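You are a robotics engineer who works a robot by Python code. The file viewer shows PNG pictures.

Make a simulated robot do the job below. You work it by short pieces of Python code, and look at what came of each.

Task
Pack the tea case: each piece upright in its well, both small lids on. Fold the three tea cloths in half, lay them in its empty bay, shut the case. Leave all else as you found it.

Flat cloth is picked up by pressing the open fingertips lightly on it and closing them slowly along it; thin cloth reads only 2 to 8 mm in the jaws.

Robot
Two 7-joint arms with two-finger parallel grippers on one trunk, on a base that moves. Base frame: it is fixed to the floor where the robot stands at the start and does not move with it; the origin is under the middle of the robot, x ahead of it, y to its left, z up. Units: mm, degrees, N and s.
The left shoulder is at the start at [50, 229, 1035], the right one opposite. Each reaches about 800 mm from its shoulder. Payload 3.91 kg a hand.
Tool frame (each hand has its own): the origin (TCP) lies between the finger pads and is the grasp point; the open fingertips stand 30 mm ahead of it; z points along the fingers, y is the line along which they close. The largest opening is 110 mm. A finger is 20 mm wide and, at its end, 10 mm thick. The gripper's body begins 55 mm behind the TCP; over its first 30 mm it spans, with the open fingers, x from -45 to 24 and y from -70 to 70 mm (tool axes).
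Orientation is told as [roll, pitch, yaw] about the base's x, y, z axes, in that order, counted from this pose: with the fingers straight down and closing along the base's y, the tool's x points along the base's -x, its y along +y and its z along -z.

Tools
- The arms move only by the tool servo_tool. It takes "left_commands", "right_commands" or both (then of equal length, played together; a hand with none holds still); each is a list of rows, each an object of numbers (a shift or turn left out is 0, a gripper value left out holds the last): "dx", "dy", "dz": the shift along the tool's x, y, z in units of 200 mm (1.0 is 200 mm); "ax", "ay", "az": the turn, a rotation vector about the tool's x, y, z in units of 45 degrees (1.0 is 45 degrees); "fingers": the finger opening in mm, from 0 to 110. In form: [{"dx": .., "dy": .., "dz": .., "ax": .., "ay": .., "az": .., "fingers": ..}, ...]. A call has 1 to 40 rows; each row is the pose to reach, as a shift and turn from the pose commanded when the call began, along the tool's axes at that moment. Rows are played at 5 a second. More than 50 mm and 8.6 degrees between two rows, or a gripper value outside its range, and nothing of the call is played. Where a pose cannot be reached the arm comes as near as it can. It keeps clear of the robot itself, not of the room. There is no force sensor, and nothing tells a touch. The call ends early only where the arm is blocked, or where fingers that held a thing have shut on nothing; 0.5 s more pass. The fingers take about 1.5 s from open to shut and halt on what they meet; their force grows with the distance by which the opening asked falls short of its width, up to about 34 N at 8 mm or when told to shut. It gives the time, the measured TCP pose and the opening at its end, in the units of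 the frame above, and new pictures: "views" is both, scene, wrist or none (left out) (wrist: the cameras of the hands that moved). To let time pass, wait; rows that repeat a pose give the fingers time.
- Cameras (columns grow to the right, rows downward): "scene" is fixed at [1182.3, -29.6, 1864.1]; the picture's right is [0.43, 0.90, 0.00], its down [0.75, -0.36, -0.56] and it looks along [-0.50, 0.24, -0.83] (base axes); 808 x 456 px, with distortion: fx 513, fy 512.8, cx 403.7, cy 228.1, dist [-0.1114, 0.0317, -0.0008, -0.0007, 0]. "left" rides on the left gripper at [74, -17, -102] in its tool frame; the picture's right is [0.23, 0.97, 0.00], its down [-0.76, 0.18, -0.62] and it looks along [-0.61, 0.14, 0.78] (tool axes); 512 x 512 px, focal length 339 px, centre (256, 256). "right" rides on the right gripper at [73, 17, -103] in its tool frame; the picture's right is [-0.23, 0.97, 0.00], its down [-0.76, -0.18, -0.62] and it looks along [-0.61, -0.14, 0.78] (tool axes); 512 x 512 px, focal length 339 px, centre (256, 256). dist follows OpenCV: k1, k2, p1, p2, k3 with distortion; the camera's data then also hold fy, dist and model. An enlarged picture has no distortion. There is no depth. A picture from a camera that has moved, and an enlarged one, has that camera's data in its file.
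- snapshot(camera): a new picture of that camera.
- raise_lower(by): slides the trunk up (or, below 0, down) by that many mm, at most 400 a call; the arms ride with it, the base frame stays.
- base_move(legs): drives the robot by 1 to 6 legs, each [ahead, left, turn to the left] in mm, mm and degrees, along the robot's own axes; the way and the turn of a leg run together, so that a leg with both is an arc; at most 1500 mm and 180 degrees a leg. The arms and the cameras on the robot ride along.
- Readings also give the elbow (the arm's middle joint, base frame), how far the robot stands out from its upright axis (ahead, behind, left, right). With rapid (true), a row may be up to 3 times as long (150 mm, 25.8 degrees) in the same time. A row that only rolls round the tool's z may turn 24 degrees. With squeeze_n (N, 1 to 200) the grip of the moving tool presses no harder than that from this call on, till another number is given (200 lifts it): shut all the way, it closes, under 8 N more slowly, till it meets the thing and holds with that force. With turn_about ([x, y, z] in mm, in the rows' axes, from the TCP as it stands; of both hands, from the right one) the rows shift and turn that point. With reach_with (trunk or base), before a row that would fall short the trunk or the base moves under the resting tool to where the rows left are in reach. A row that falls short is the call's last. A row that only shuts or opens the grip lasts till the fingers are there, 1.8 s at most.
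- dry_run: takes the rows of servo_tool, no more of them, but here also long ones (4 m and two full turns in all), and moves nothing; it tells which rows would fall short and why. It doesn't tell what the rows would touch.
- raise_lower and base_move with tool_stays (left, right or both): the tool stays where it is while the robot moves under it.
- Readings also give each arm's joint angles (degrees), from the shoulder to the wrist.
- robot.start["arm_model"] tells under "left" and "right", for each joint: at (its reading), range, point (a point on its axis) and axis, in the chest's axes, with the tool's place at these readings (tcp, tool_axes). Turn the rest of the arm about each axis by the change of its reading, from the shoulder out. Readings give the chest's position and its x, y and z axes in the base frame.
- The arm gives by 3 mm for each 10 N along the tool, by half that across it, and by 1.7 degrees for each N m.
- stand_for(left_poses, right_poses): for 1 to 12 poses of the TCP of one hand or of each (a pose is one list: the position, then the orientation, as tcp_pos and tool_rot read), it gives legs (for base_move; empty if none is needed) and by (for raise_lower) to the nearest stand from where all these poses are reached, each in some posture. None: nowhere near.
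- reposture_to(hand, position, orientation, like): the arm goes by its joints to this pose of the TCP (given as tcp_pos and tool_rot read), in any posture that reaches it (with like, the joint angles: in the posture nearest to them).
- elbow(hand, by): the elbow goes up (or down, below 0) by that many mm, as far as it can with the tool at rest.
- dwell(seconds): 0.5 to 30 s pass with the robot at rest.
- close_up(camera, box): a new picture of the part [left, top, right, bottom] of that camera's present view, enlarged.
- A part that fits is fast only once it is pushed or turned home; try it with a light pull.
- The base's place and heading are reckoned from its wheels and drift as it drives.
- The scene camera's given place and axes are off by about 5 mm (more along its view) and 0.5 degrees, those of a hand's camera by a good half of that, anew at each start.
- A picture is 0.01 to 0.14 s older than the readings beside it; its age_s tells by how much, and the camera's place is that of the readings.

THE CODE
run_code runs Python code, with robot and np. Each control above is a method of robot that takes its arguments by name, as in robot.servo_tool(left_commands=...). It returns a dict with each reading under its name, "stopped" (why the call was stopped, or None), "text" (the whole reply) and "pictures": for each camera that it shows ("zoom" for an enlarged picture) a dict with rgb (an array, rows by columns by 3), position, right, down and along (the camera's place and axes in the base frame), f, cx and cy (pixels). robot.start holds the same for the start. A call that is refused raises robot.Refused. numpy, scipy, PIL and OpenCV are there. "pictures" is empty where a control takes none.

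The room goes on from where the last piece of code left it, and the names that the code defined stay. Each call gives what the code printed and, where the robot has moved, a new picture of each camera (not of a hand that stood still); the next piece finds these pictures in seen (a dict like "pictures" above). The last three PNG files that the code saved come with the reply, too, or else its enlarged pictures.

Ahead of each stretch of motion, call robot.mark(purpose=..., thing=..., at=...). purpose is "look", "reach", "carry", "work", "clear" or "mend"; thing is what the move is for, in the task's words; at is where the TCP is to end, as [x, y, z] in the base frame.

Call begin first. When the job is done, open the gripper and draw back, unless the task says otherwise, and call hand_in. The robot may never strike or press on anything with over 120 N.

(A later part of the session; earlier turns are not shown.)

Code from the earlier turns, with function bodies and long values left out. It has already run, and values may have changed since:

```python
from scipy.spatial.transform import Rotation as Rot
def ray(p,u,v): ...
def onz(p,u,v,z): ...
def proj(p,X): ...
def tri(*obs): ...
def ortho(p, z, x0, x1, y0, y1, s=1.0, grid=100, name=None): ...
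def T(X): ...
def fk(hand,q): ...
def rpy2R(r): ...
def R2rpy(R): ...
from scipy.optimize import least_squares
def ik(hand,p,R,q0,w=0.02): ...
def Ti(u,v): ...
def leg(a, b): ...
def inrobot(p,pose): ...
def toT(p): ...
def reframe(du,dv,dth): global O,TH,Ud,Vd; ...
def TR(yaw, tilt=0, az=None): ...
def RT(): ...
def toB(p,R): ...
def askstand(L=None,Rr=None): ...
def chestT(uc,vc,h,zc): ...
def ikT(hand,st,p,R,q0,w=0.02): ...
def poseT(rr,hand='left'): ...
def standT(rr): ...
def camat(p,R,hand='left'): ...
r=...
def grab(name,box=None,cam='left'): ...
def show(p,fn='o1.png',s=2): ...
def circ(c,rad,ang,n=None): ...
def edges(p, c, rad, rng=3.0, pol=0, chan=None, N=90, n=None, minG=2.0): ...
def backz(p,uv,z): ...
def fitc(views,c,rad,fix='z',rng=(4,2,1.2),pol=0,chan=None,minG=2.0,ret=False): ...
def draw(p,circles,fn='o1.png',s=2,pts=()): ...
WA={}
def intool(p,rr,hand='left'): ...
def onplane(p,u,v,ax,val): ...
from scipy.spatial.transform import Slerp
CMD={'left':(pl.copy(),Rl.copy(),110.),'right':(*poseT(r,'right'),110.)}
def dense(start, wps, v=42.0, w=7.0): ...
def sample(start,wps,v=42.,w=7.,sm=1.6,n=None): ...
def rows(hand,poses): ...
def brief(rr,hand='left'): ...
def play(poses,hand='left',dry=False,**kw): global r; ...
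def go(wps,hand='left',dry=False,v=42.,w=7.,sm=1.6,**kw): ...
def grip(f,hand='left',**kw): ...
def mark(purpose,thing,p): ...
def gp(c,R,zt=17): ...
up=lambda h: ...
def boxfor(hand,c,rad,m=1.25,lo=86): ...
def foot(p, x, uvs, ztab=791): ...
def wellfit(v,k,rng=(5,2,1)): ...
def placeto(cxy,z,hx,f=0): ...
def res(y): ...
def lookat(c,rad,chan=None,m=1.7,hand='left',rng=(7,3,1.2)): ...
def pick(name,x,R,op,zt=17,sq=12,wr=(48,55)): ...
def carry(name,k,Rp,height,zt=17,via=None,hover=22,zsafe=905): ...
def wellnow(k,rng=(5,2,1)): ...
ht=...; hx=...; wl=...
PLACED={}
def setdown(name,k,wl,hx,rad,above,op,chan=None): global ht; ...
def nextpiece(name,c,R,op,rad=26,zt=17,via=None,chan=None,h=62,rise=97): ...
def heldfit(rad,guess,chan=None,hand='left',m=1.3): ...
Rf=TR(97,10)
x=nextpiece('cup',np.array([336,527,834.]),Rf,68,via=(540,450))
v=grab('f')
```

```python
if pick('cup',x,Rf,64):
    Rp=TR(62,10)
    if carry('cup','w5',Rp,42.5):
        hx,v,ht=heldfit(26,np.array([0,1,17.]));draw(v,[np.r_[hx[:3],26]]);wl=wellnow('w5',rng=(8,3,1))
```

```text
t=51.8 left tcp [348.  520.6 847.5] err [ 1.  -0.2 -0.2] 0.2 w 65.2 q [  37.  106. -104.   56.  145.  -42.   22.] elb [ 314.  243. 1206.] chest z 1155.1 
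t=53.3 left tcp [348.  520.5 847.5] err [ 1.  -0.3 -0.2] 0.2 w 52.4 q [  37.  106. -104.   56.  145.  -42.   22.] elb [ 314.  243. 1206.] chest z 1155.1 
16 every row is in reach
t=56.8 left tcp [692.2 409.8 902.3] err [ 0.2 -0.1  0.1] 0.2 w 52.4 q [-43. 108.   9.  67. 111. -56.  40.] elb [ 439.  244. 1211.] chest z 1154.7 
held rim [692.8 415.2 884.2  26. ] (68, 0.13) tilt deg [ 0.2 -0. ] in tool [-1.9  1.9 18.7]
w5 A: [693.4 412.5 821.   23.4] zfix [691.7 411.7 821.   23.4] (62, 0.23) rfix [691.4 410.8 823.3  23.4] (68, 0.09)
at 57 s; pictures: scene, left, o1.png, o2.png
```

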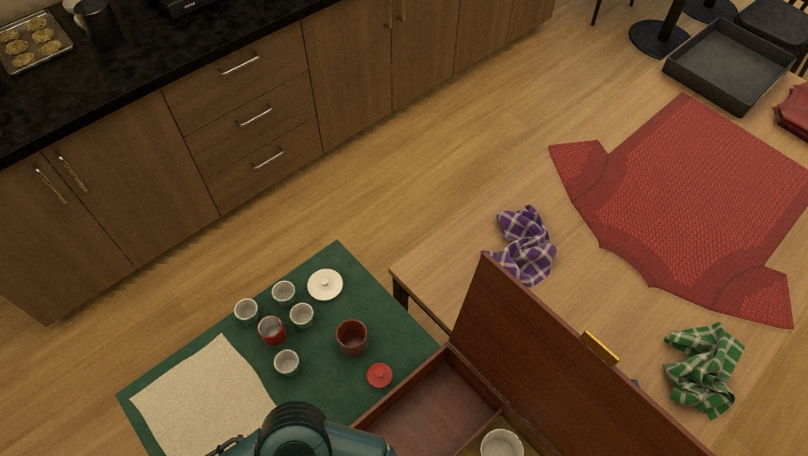

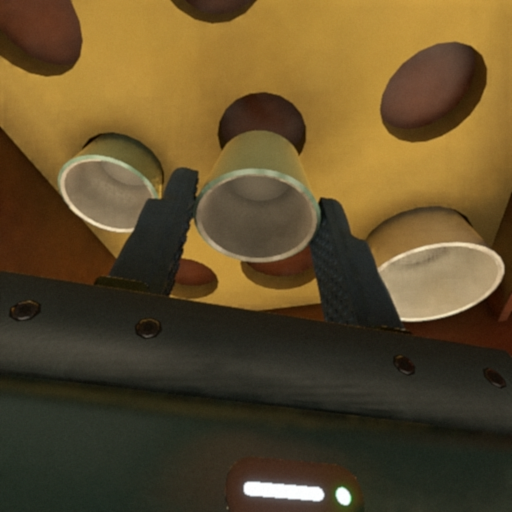

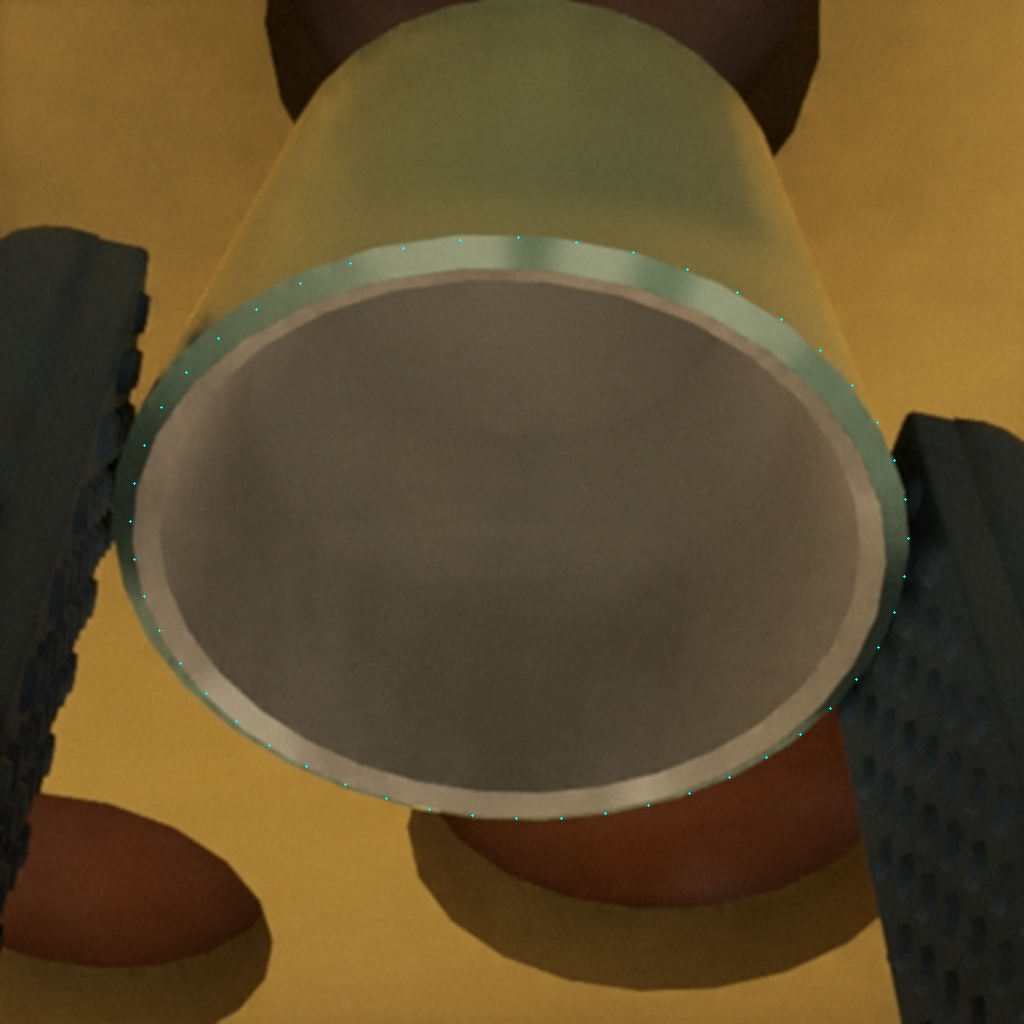

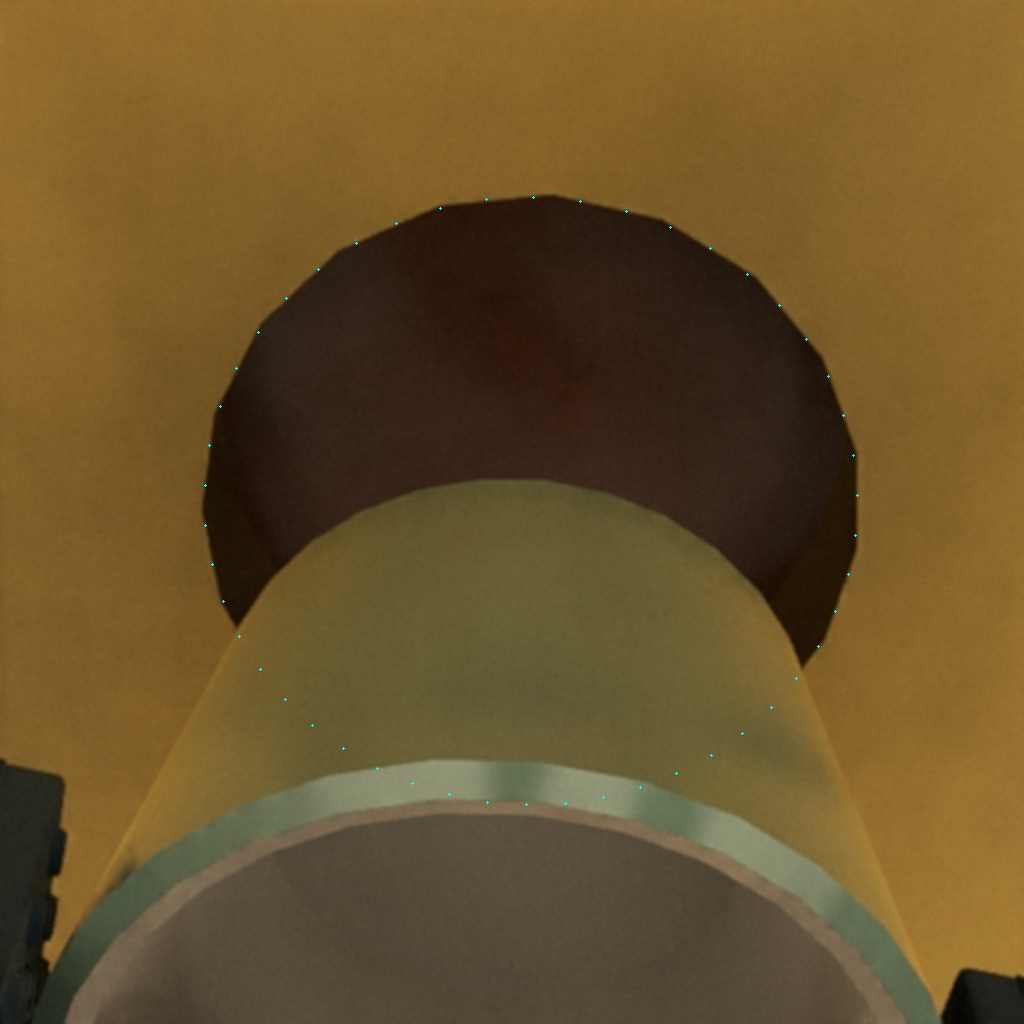

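```python
GR=[-1.5,1,.5]
hx,v,ht=heldfit(26,np.array([0,1,17.]),chan=GR);draw(v,[np.r_[hx[:3],26]],'o3.png')
def setdown(name,k,wl,hx,rad,above,op,chan=None):
    global ht
    Rp=CMD['left'][1];ht0=ht.copy()
    tg=placeto(wl[:2],wl[2]+above,hx);mark('carry',name,tg)
    a=seenrim()
    go([(tg+up(22),Rp,0,20),(tg,Rp,0,13)],sm=1.2)
    h2,v,ht=heldfit(rad,ht,chan);show(grab('s',[90,30,420,360]),'o2.png')
    p,_=poseT(r)
    if np.linalg.norm(ht-ht0)<2.6 and np.degrees(np.linalg.norm(h2[3:]))<3.5 and np.linalg.norm(p-tg)<2.5 and not r['stopped']:
        mark('clear',name,tg+up(90));grip(op)
        h3,v,_=heldfit(rad,ht,chan);PLACED[k]=h3;print('moved at release',h3[:3]-h2[:3]);return True
    print('NOT RELEASED');return False
def seenrim(): return None
if np.linalg.norm(ht-[0,1,17])<3.5 and setdown('cup','w5',wl,hx,26,27.2,61,GR):
    Rb=TR(118,9);x=nextpiece('cup',np.array([53,404,832.]),Rb,68,via=(370,400))
```

```text
held rim [693.  413.9 885.7  26. ] (81, 0.13) tilt deg [-0.8  0.9] in tool [-1.   1.1 17.1]
t=57.9 left tcp [690.8 406.9 866.8] err [ 0.3  0.  -0.3] 0.3 w 52.4 q [-52. 108.  12.  66. 113. -51.  40.] elb [ 450.  244. 1201.] chest z 1154.7 
held rim [691.7 411.2 850.2  26. ] (84, 0.14) tilt deg [-0.8  0.7] in tool [-1.2  1.1 17.1]
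t=58.5 left tcp [690.8 407.  866.8] err [ 0.4  0.1 -0.3] 0.3 w 61.3 q [-52. 108.  12.  66. 113. -51.  40.] elb [ 450.  244. 1201.] chest z 1154.7 
held rim [690.9 410.1 849.2  26. ] (90, 0.04) tilt deg [-0.2 -0.2] in tool [ 0.3  1.2 17.8]
moved at release [-0.7 -1.1 -1. ]
20 every row is in reach
t=63.0 left tcp [ 60.  391.5 910. ] err [ 0.1  0.4 -0.8] 0.4 w 67.3 q [  62.  144. -128.   69.  137.  -46.   15.] elb [ 147.  122. 1258.] chest z 1155.2 
seen [ 58.6 410.5 830.6  26. ] (90, 0.09)
at 63 s; pictures: scene, left, o3.png, o2.png, o1.png
```

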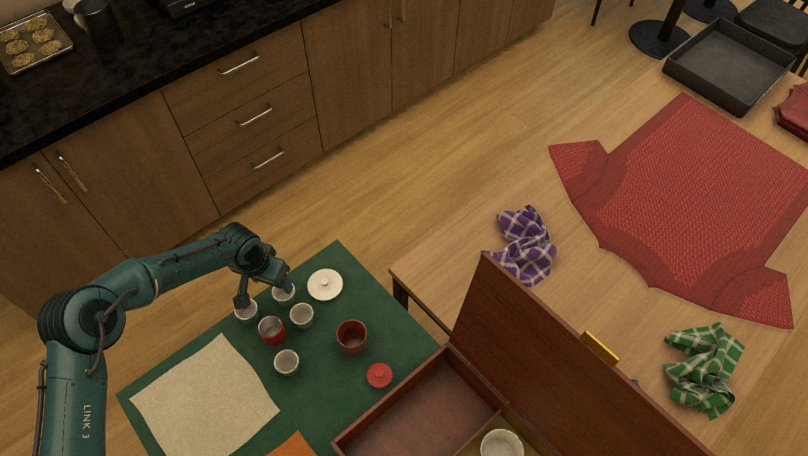

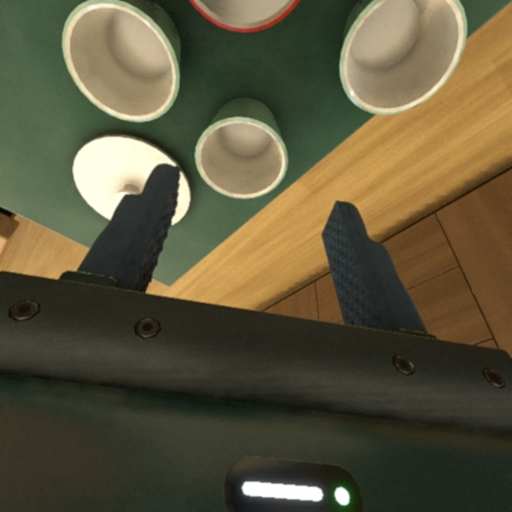

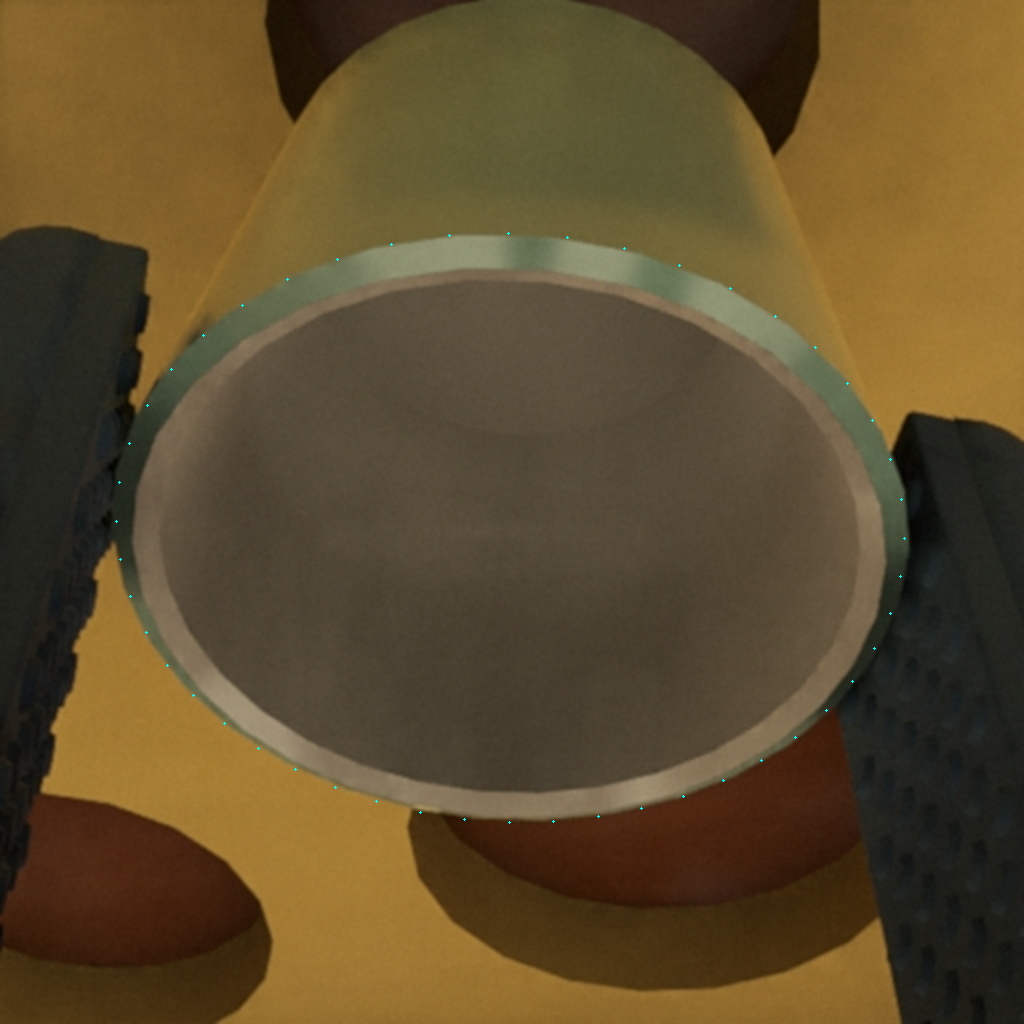

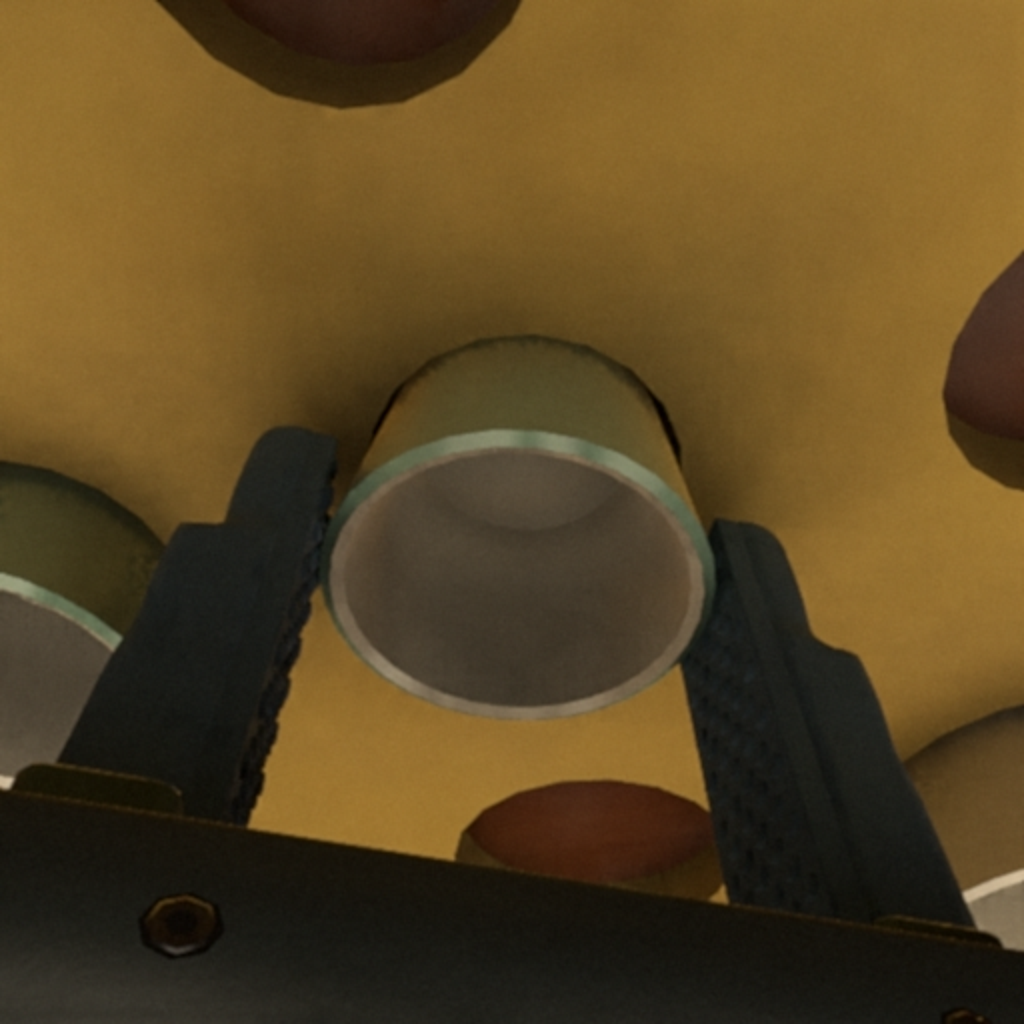

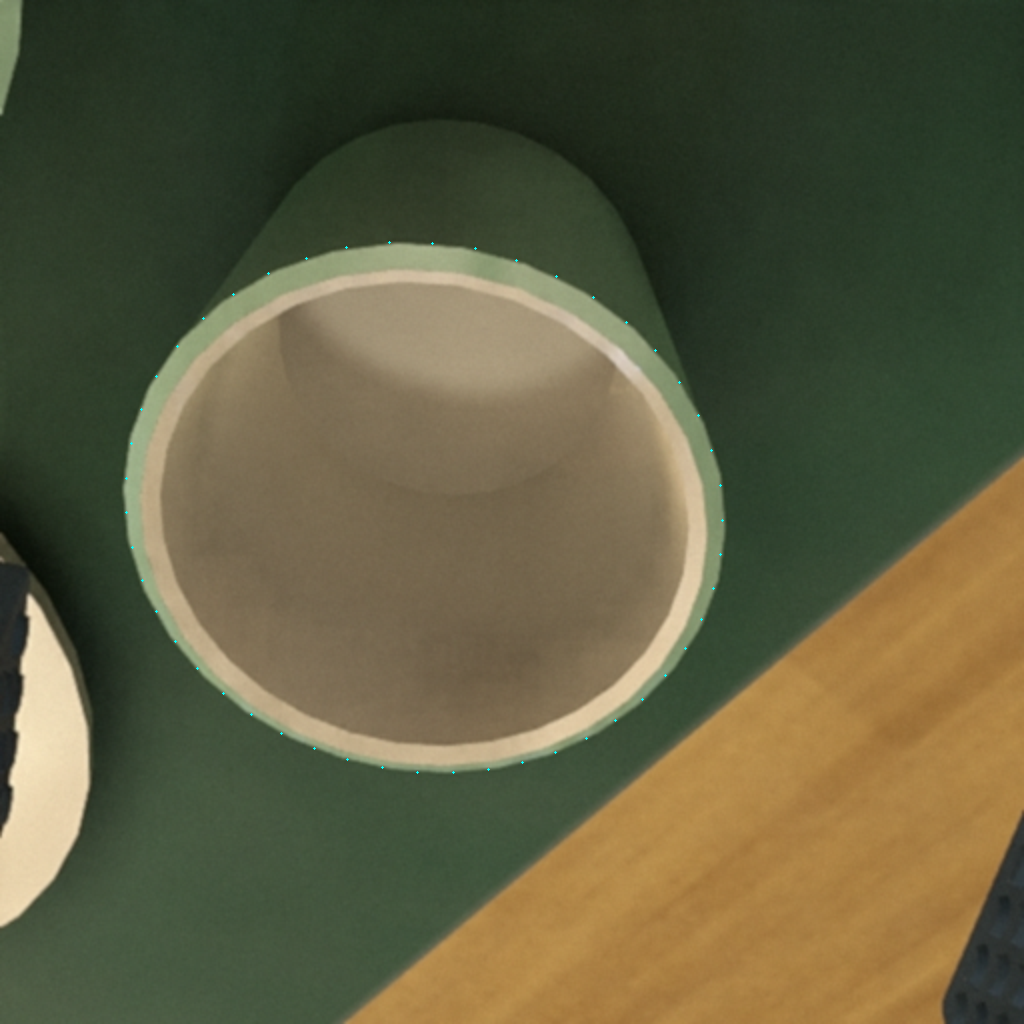

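```python
def docup(k,x,Rg,Rp,op=64,via=None,hover=22):
    global hx,ht,wl
    if not pick('cup',x,Rg,op): return False
    h0,v,ht=heldfit(26,np.array([0,1,17.]))
    if not carry('cup',k,Rp,42.5,via=via,hover=hover): return False
    ht0=ht.copy();hx,v,ht=heldfit(26,ht0,chan=GR);wl=wellnow(k,rng=(8,3,1))
    if np.linalg.norm(ht-ht0)>2.5 or np.linalg.norm(wl[:3]-WA[k][:3])>9: print('CHECK');return False
    return setdown('cup',k,wl,hx,26,26.5,61,GR)
if docup('w4',x,Rb,TR(68,9),via=(350,400)):
    Rc=TR(112,5);x=nextpiece('cup',np.array([131,409,831.]),Rc,66,via=(370,390))
```

```text
t=64.2 left tcp [ 60.7 409.  847.6] err [0.1 0.5 0.2] 0.3 w 64.3 q [  72.  137. -137.   60.  138.  -43.   14.] elb [ 152.  149. 1207.] chest z 1155.6 
t=65.8 left tcp [ 61.4 408.3 847.8] err [ 0.9 -0.3  0.4] 0.2 w 51.2 q [  72.  137. -137.   60.  138.  -43.   14.] elb [ 154.  149. 1208.] chest z 1155.4 
held rim [ 58.6 412.9 830.3  26. ] (75, 0.09) tilt deg [ 0.3 -0.8] in tool [-2.6  0.3 18.2]
20 every row is in reach
t=70.2 left tcp [609.2 409.4 901.6] err [ 0.8  0.  -0.7] 0.2 w 51.2 q [ -8. 111. -35.  80. 116. -49.  43.] elb [ 388.  240. 1251.] chest z 1154.6 
held rim [609.6 413.2 885.6  26. ] (81, 0.1) tilt deg [-0.8  0.2] in tool [-1.1  1.  16.4]
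w4 A: [609.4 411.9 821.   23.3] zfix [610.6 408.8 821.   23.3] (62, 0.12) rfix [610.4 408.2 822.6  23.3] (70, 0.1)
t=71.3 left tcp [609.9 404.8 865.5] err [ 0.7  0.4 -0.3] 0.2 w 51.2 q [-12. 106. -31.  80. 111. -46.  46.] elb [ 391.  246. 1226.] chest z 1154.6 
held rim [610.2 408.7 849.3  26. ] (79, 0.09) tilt deg [-0.8  0.2] in tool [-1.1  1.2 16.6]
t=71.9 left tcp [609.9 404.8 865.7] err [ 0.7  0.4 -0.1] 0.2 w 61.2 q [-12. 106. -31.  80. 111. -46.  46.] elb [ 391.  246. 1226.] chest z 1154.6 
held rim [610.  408.2 847.   26. ] (90, 0.06) tilt deg [-0.3 -0.2] in tool [-0.3  1.1 19. ]
moved at release [-0.2 -0.4 -2.3]
17 every row is in reach
t=75.6 left tcp [136.7 396.  909.6] err [ 0.6 -0.5 -0.3] 0.2 w 64.3 q [  54.  140. -122.   78.  140.  -45.   18.] elb [ 177.  142. 1279.] chest z 1154.2 
seen [130.5 407.4 830.9  26. ] (90, 0.07)
at 76 s; pictures: scene, left, o2.png, o1.png
```

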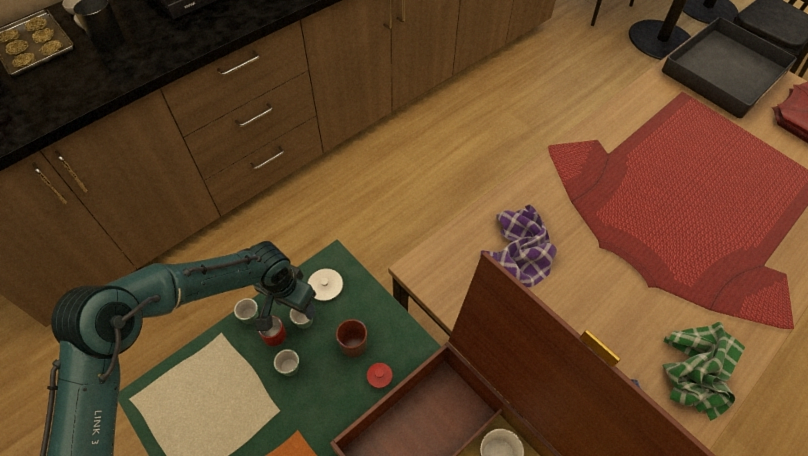

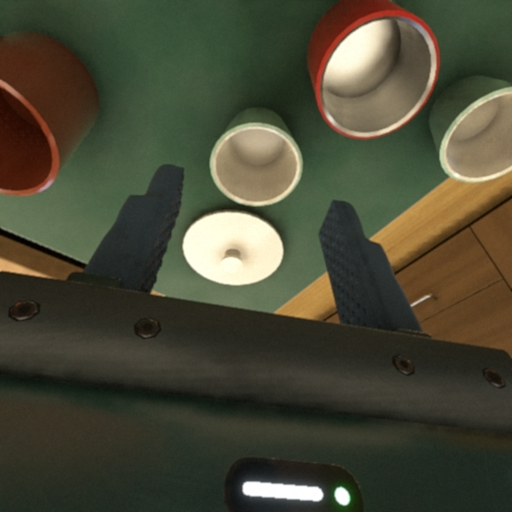

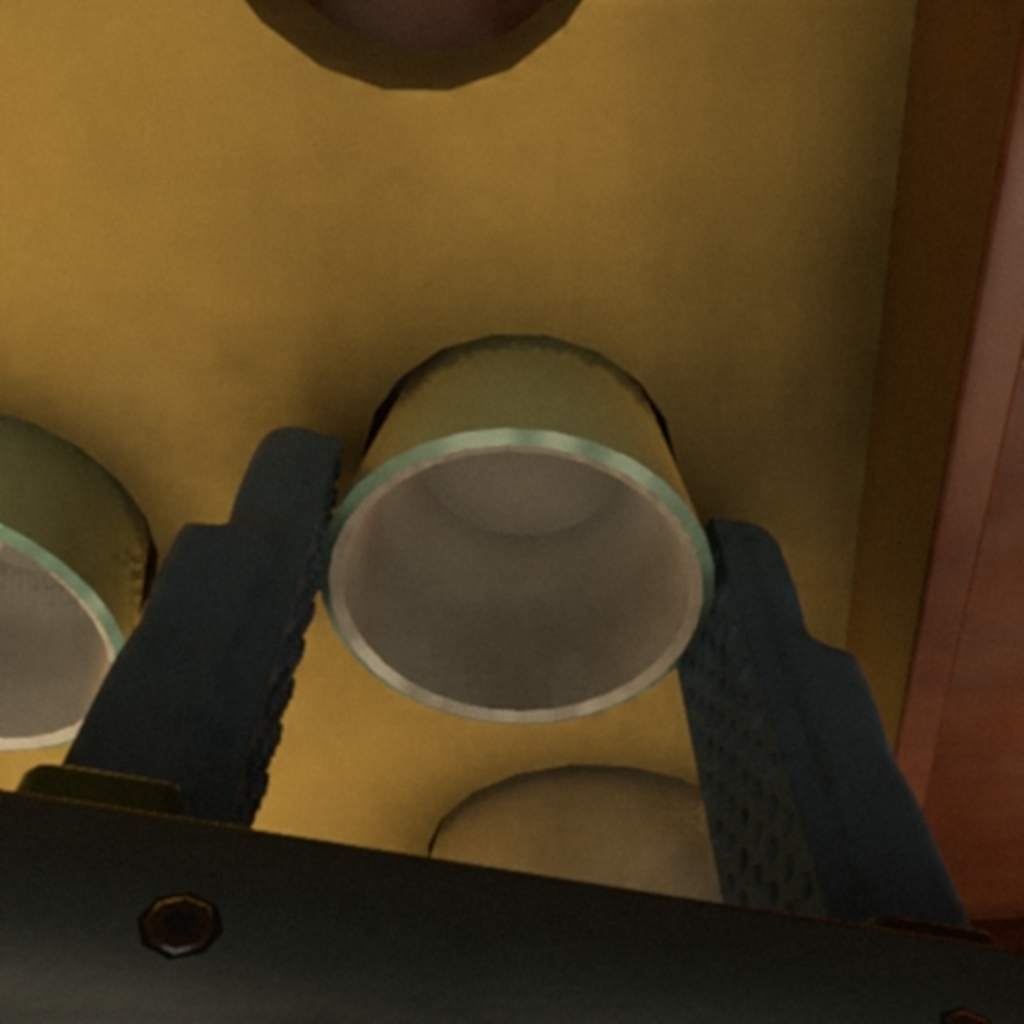

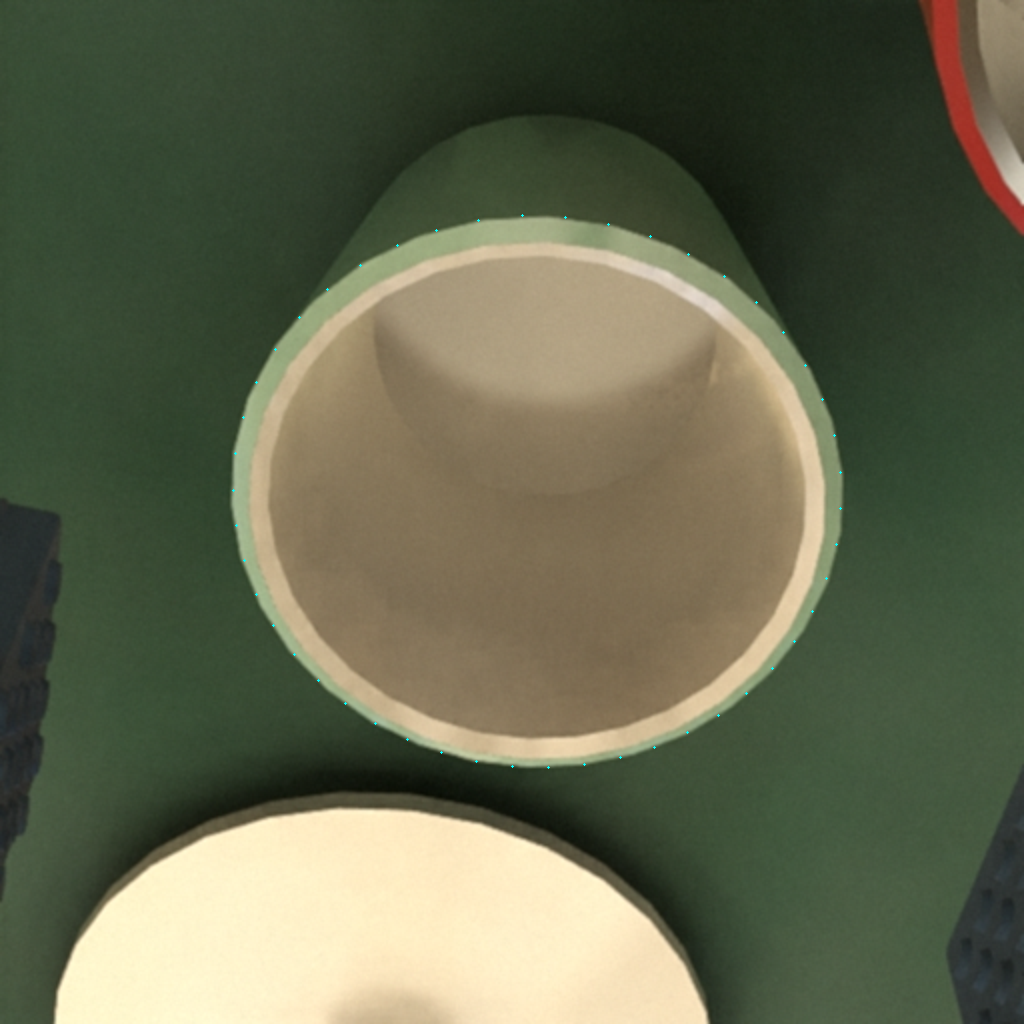

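```python
def carry2(name,k,Rp,height,zt=17,via=None,off=(0,22),hover=46,zsafe=905):
    g,Rg,_=CMD['left']
    top=gp((*(WA[k][:2]+off),821+hover+height),Rp,zt)
    zc=zsafe+height-zt*Rg[2,2]
    a=np.array([*g[:2],zc]);b=np.array([*top[:2],zc])
    w=[(a-up(15),Rg,0)]+([(np.array([*via,zc+8]),Slerp([0,1],Rot.from_matrix([Rg,Rp]))(.5).as_matrix(),0)] if via is not None else [(a+(b-a)*.08+up(5),Rg,0)])+[(b+up(4),Rp,0),(top,Rp,0,28)]
    t=go(w,dry=True)
    if 'every row' not in t: return False
    mark('carry',name,top);go(w,sm=1.4);return True
def setdown(name,k,wl,hx,rad,above,op,chan=None,pre=30):
    global ht
    Rp=CMD['left'][1];ht0=ht.copy()
    tg=placeto(wl[:2],wl[2]+above,hx);mark('carry',name,tg)
    go([(tg+up(pre),Rp,0,22),(tg,Rp,0,14)],sm=1.1)
    h2,v,ht=heldfit(rad,ht,chan);show(grab('s',[90,30,420,360]),'o2.png')
    p,_=poseT(r)
    if np.linalg.norm(ht-ht0)<2.6 and np.degrees(np.linalg.norm(h2[3:]))<3.5 and np.linalg.norm(p-tg)<2.5 and not r['stopped']:
        mark('clear',name,tg+up(90));grip(op)
        h3,v,_=heldfit(rad,ht,chan);PLACED[k]=h3;print('moved at release',h3[:3]-h2[:3]);return True
    print('NOT RELEASED');return False
if pick('cup',x,Rc,64):
    if carry2('cup','w3',TR(72,5),42.5,via=(420,385)):
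        hx,v,ht=heldfit(26,np.array([-1,1,17.]),chan=GR);wl=wellnow('w3',rng=(8,3,1))
        v=grab('a');ortho(v,wl[2],680,880,270,470,4.5,grid=10,name='o1.png')
```

```text
t=76.8 left tcp [132.5 406.4 847.2] err [ 0.8  0.1 -0.6] 0.3 w 64.3 q [  64.  134. -131.   70.  138.  -42.   17.] elb [ 174.  164. 1230.] chest z 1154.2 
t=78.2 left tcp [132.4 405.9 848.1] err [ 0.6 -0.4  0.3] 0.2 w 52.2 q [  64.  134. -131.   71.  138.  -42.   18.] elb [ 175.  164. 1231.] chest z 1154.2 
21 every row is in reach
t=82.8 left tcp [778.2 355.2 926. ] err [ 0.4 -0.5 -0.4] 0.2 w 52.2 q [-59. 128.  10.  56. 137. -60.  46.] elb [ 536.  200. 1238.] chest z 1154.5 
held rim [778.3 358.5 909.3  26. ] (82, 0.11) tilt deg [-1.   0.1] in tool [-1.7  0.9 16.9]
w3 A: [778.3 335.1 821.   23.6] zfix [772.5 335.7 821.   23.6] (90, 0.2) rfix [772.5 335.1 822.8  23.6] (90, 0.07)
at 83 s; pictures: scene, left, o2.png, o1.png
```

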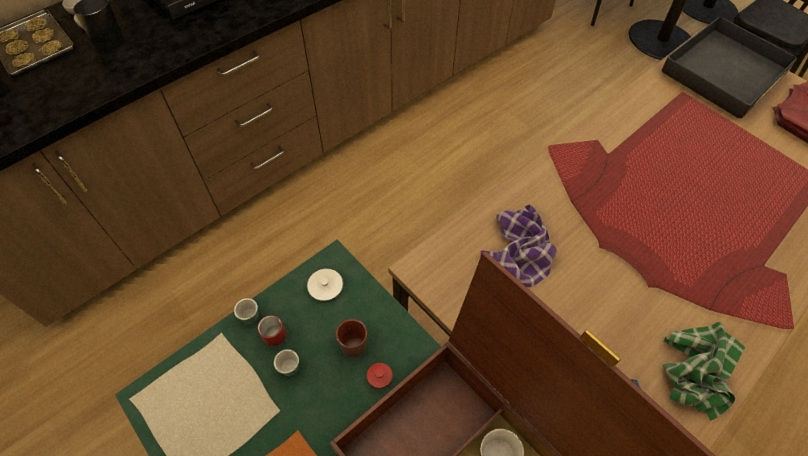

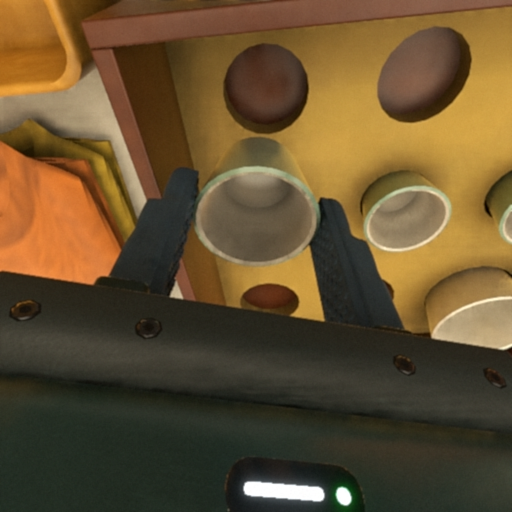

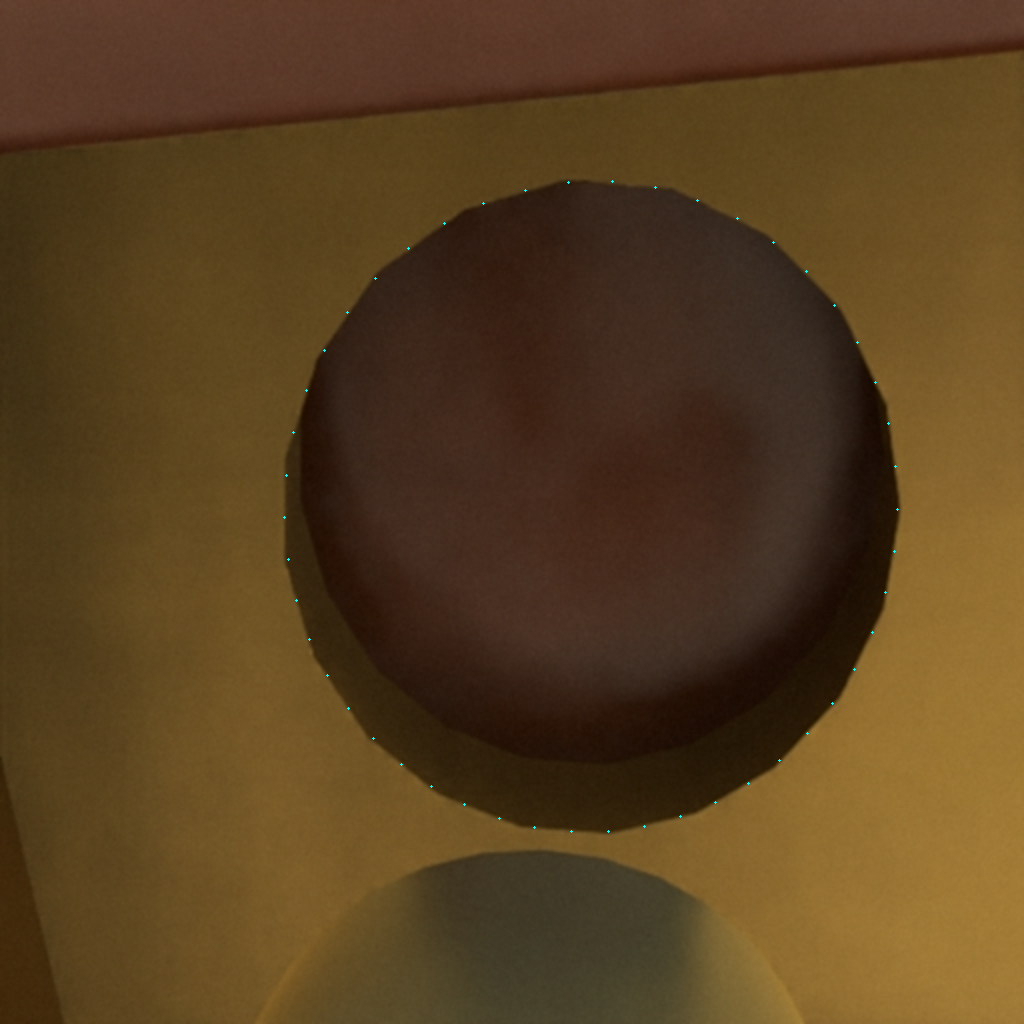

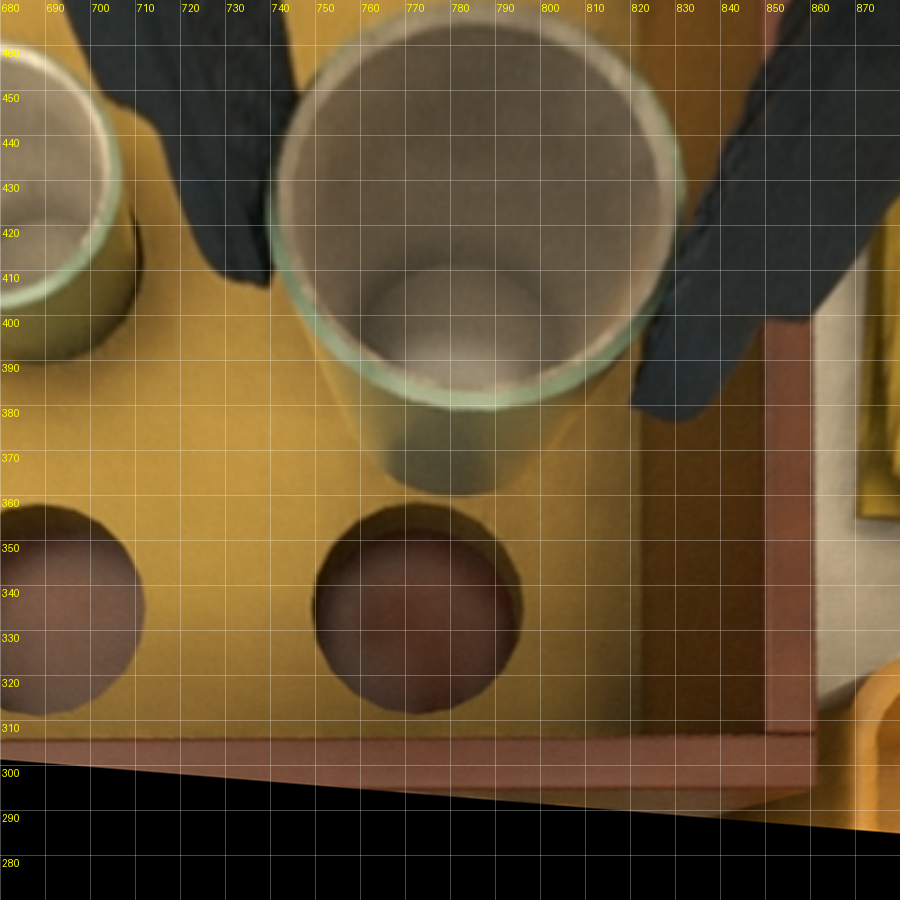

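```python
if setdown('cup','w3',wl,hx,26,24.8,58,GR):
    Ra=TR(122,5);x=nextpiece('cup',np.array([41,323,831.]),Ra,66,via=(400,345))
```

```text
t=84.3 left tcp [772.  332.2 866.2] err [-0.  -0.2  1.5] 0.2 w 52.2 q [-64. 128.  10.  61. 137. -50.  50.] elb [ 546.  200. 1221.] chest z 1154.6 
held rim [772.2 334.7 850.4  26. ] (61, 0.11) tilt deg [-0.3  0.3] in tool [-1.1  0.6 16. ]
t=85.0 left tcp [772.2 331.8 864.1] err [ 0.2 -0.6 -0.6] 0.2 w 58.2 q [-64. 128.  10.  62. 137. -50.  50.] elb [ 546.  200. 1221.] chest z 1154.4 
held rim [772.  334.5 850.6  26. ] (73, 0.08) tilt deg [-0.  -0.3] in tool [-1.3  1.1 13.7]
moved at release [-0.2 -0.2  0.2]
23 left hand would fall short: row 19, 20, 21 (row 19: joint 2, 5 at its end (1 is at the shoulder); short by 41.0 mm and 3.0 degrees; another posture of the arm reaches the last pose; with reach_with the robot looks for a place from which the rows are in reach)
at 85 s; pictures: scene, left, o2.png
```

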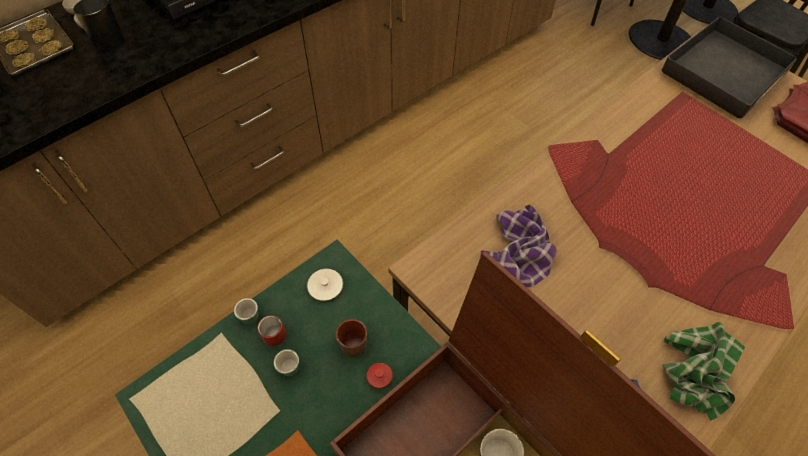

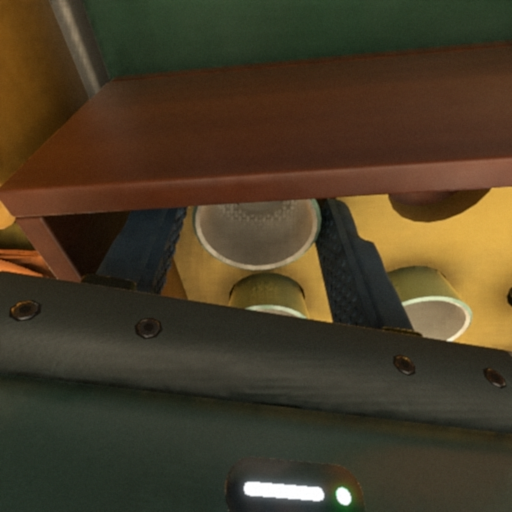

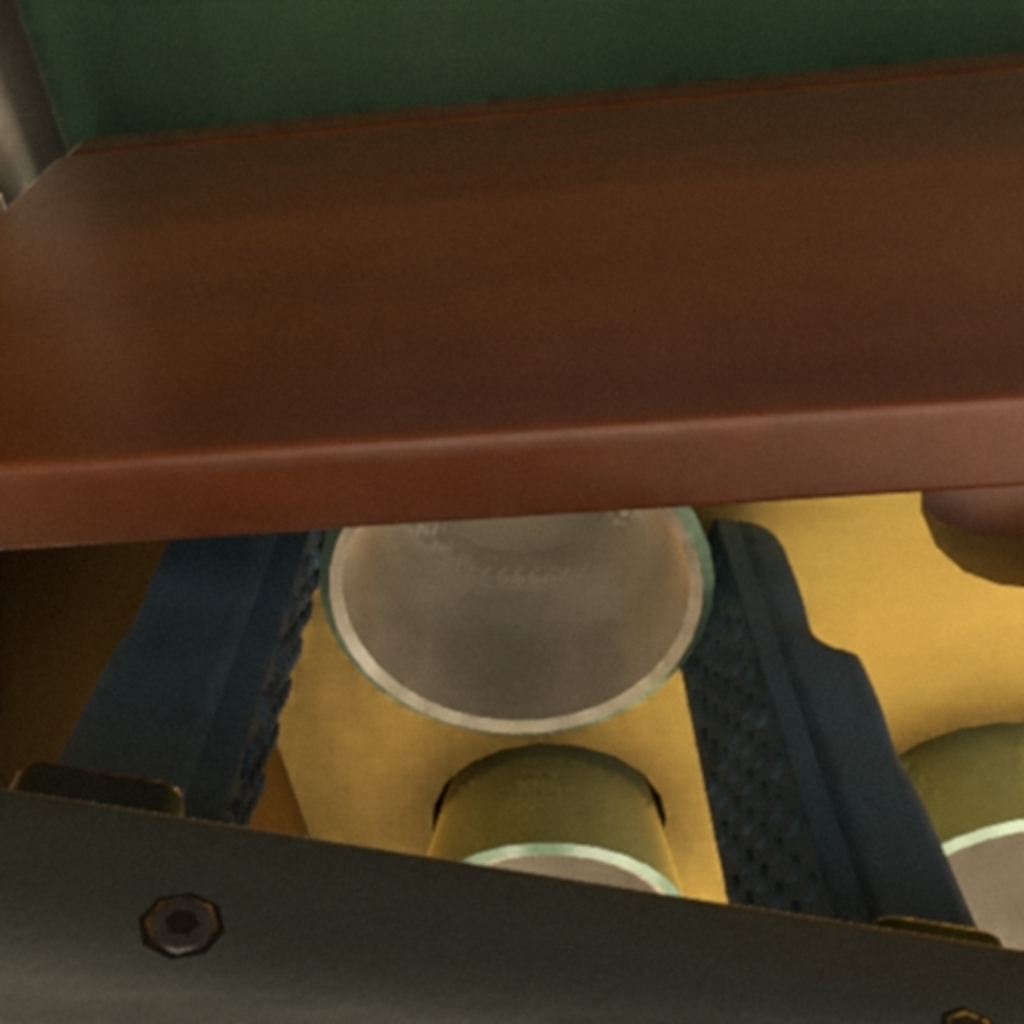

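```python
def nextw(c,R,op,zt=17,via=None,h=62,rise=97,zlate=None):
    p0,Rp,f=CMD['left'];hv=gp(c,R,zt)+np.array([*(12*R[:2,0]/np.linalg.norm(R[:2,0])),h])
    zc=max(p0[2]+rise,945);d=hv-p0;d[2]=0;d/=np.linalg.norm(d)
    w=[(np.array([*p0[:2],zc-22]),Rp,f,34),(np.array([*p0[:2],zc])+d*25,Rp,f)]
    if via is not None: w.append((np.array([*via,zc]),Slerp([0,1],Rot.from_matrix([Rp,R]))(.5).as_matrix(),op))
    w+=[(np.array([*hv[:2],zlate or max(zc,hv[2])])-d*30,R,op),(hv,R,op)]
    return w
for tilt in (0,-5,-9):
    go(nextw(np.array([41,323,831.]),TR(122,tilt),66,via=(380,360),zlate=925),dry=True)
```

```text
22 every row is in reach
22 every row is in reach
22 every row is in reach
at 85 s; pictures: scene
```

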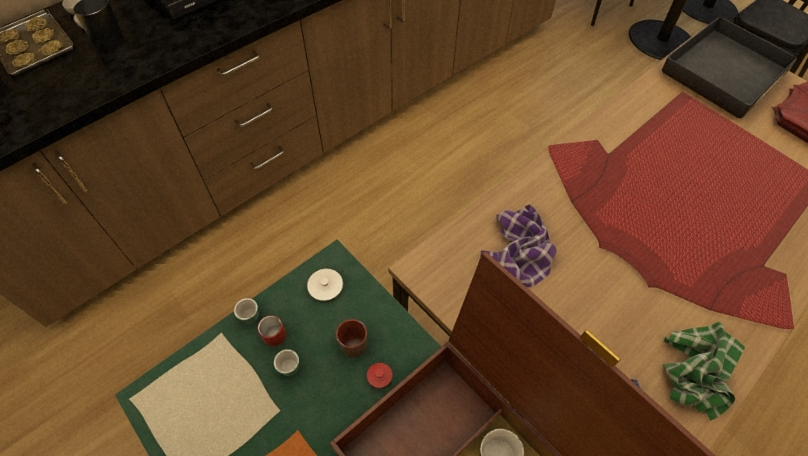

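```python
Ra=TR(122,-4);c=np.array([41,323,831.]);w=nextw(c,Ra,66,via=(380,360),zlate=925)
if 'every row' in go(w,dry=True):
    mark('reach','cup',w[-1][0]);go(w,sm=1.4);x,v=lookat(c,26)
```

```text
22 every row is in reach
t=89.8 left tcp [ 47.2 313.4 909.2] err [ 0.4 -0.5 -0.8] 0.3 w 64.3 q [  57.  147. -136.   73.  151.  -54.    7.] elb [ 149.  109. 1278.] chest z 1154.7 
seen [ 40.4 321.2 830.2  26. ] (69, 0.1)
at 90 s; pictures: scene, left, o1.png
```

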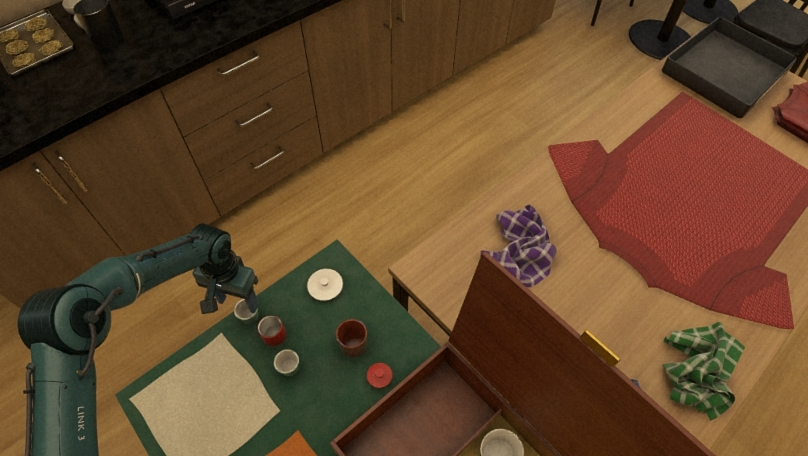

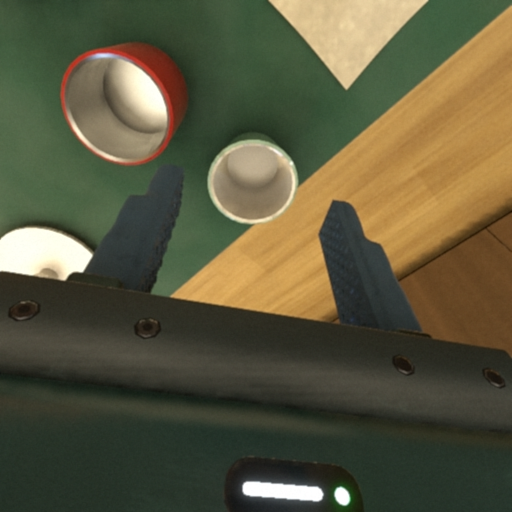

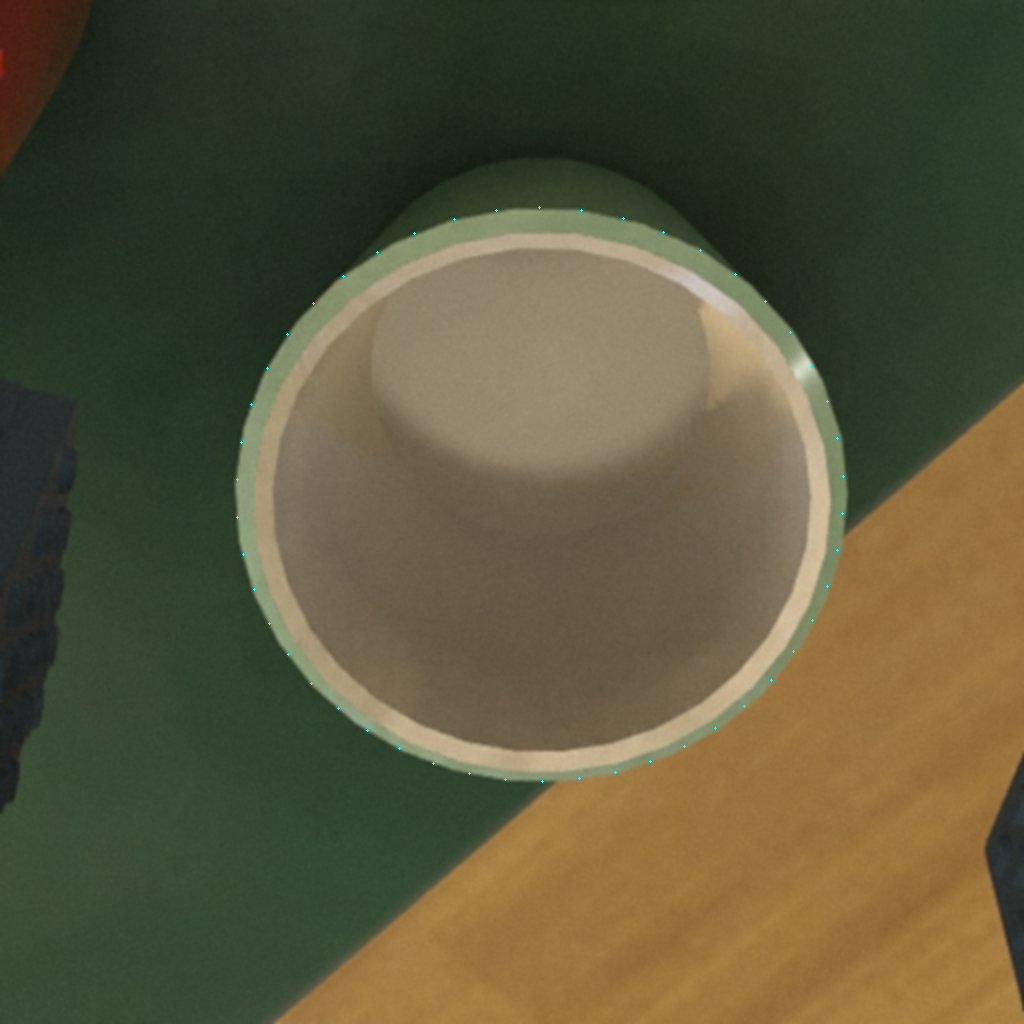

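```python
if pick('cup',x,Ra,64):
    g=CMD['left'][0];Rp=TR(76,-4);top=gp((*(WA['w2'][:2]+[-3,14]),821+44+42.5),Rp,17)
    w=[(g+np.array([0,4,62]),Ra,0),(np.array([110,350,925.]),TR(116,-4),0),(np.array([310,360,966.]),TR(100,-4),0),(np.array([*top[:2],966.]),Rp,0),(top,Rp,0,28)]
    if 'every row' in go(w,dry=True):
        mark('carry','cup',top);go(w,sm=1.4)
        hx,v,ht=heldfit(26,np.array([-1,1,17.]),chan=GR);wl=wellnow('w2',rng=(8,3,1))
```

```text
t=91.0 left tcp [ 41.3 322.9 847.1] err [ 0.8  0.3 -0. ] 0.2 w 64.3 q [  71.  145. -139.   66.  141.  -53.   10.] elb [ 130.  115. 1220.] chest z 1155.0 
t=92.4 left tcp [ 41.1 322.5 847. ] err [ 0.6 -0.1 -0.1] 0.2 w 51.7 q [  71.  145. -139.   66.  141.  -53.   10.] elb [ 130.  115. 1220.] chest z 1155.0 
21 every row is in reach
t=97.1 left tcp [691.5 349.1 924.2] err [ 0.5 -0.6 -0.3] 0.2 w 51.7 q [-39. 115.   0.  70. 130. -64.  49.] elb [ 457.  232. 1245.] chest z 1155.4 
held rim [690.8 350.2 908.7  26. ] (80, 0.07) tilt deg [-0.8  0.1] in tool [-1.9  1.  15.4]
w2 A: [693.8 334.6 821.   23.5] zfix [690.4 333.1 821.   23.5] (78, 0.12) rfix [690.4 332.9 822.   23.5] (76, 0.08)
at 97 s; pictures: scene, left, o2.png
```

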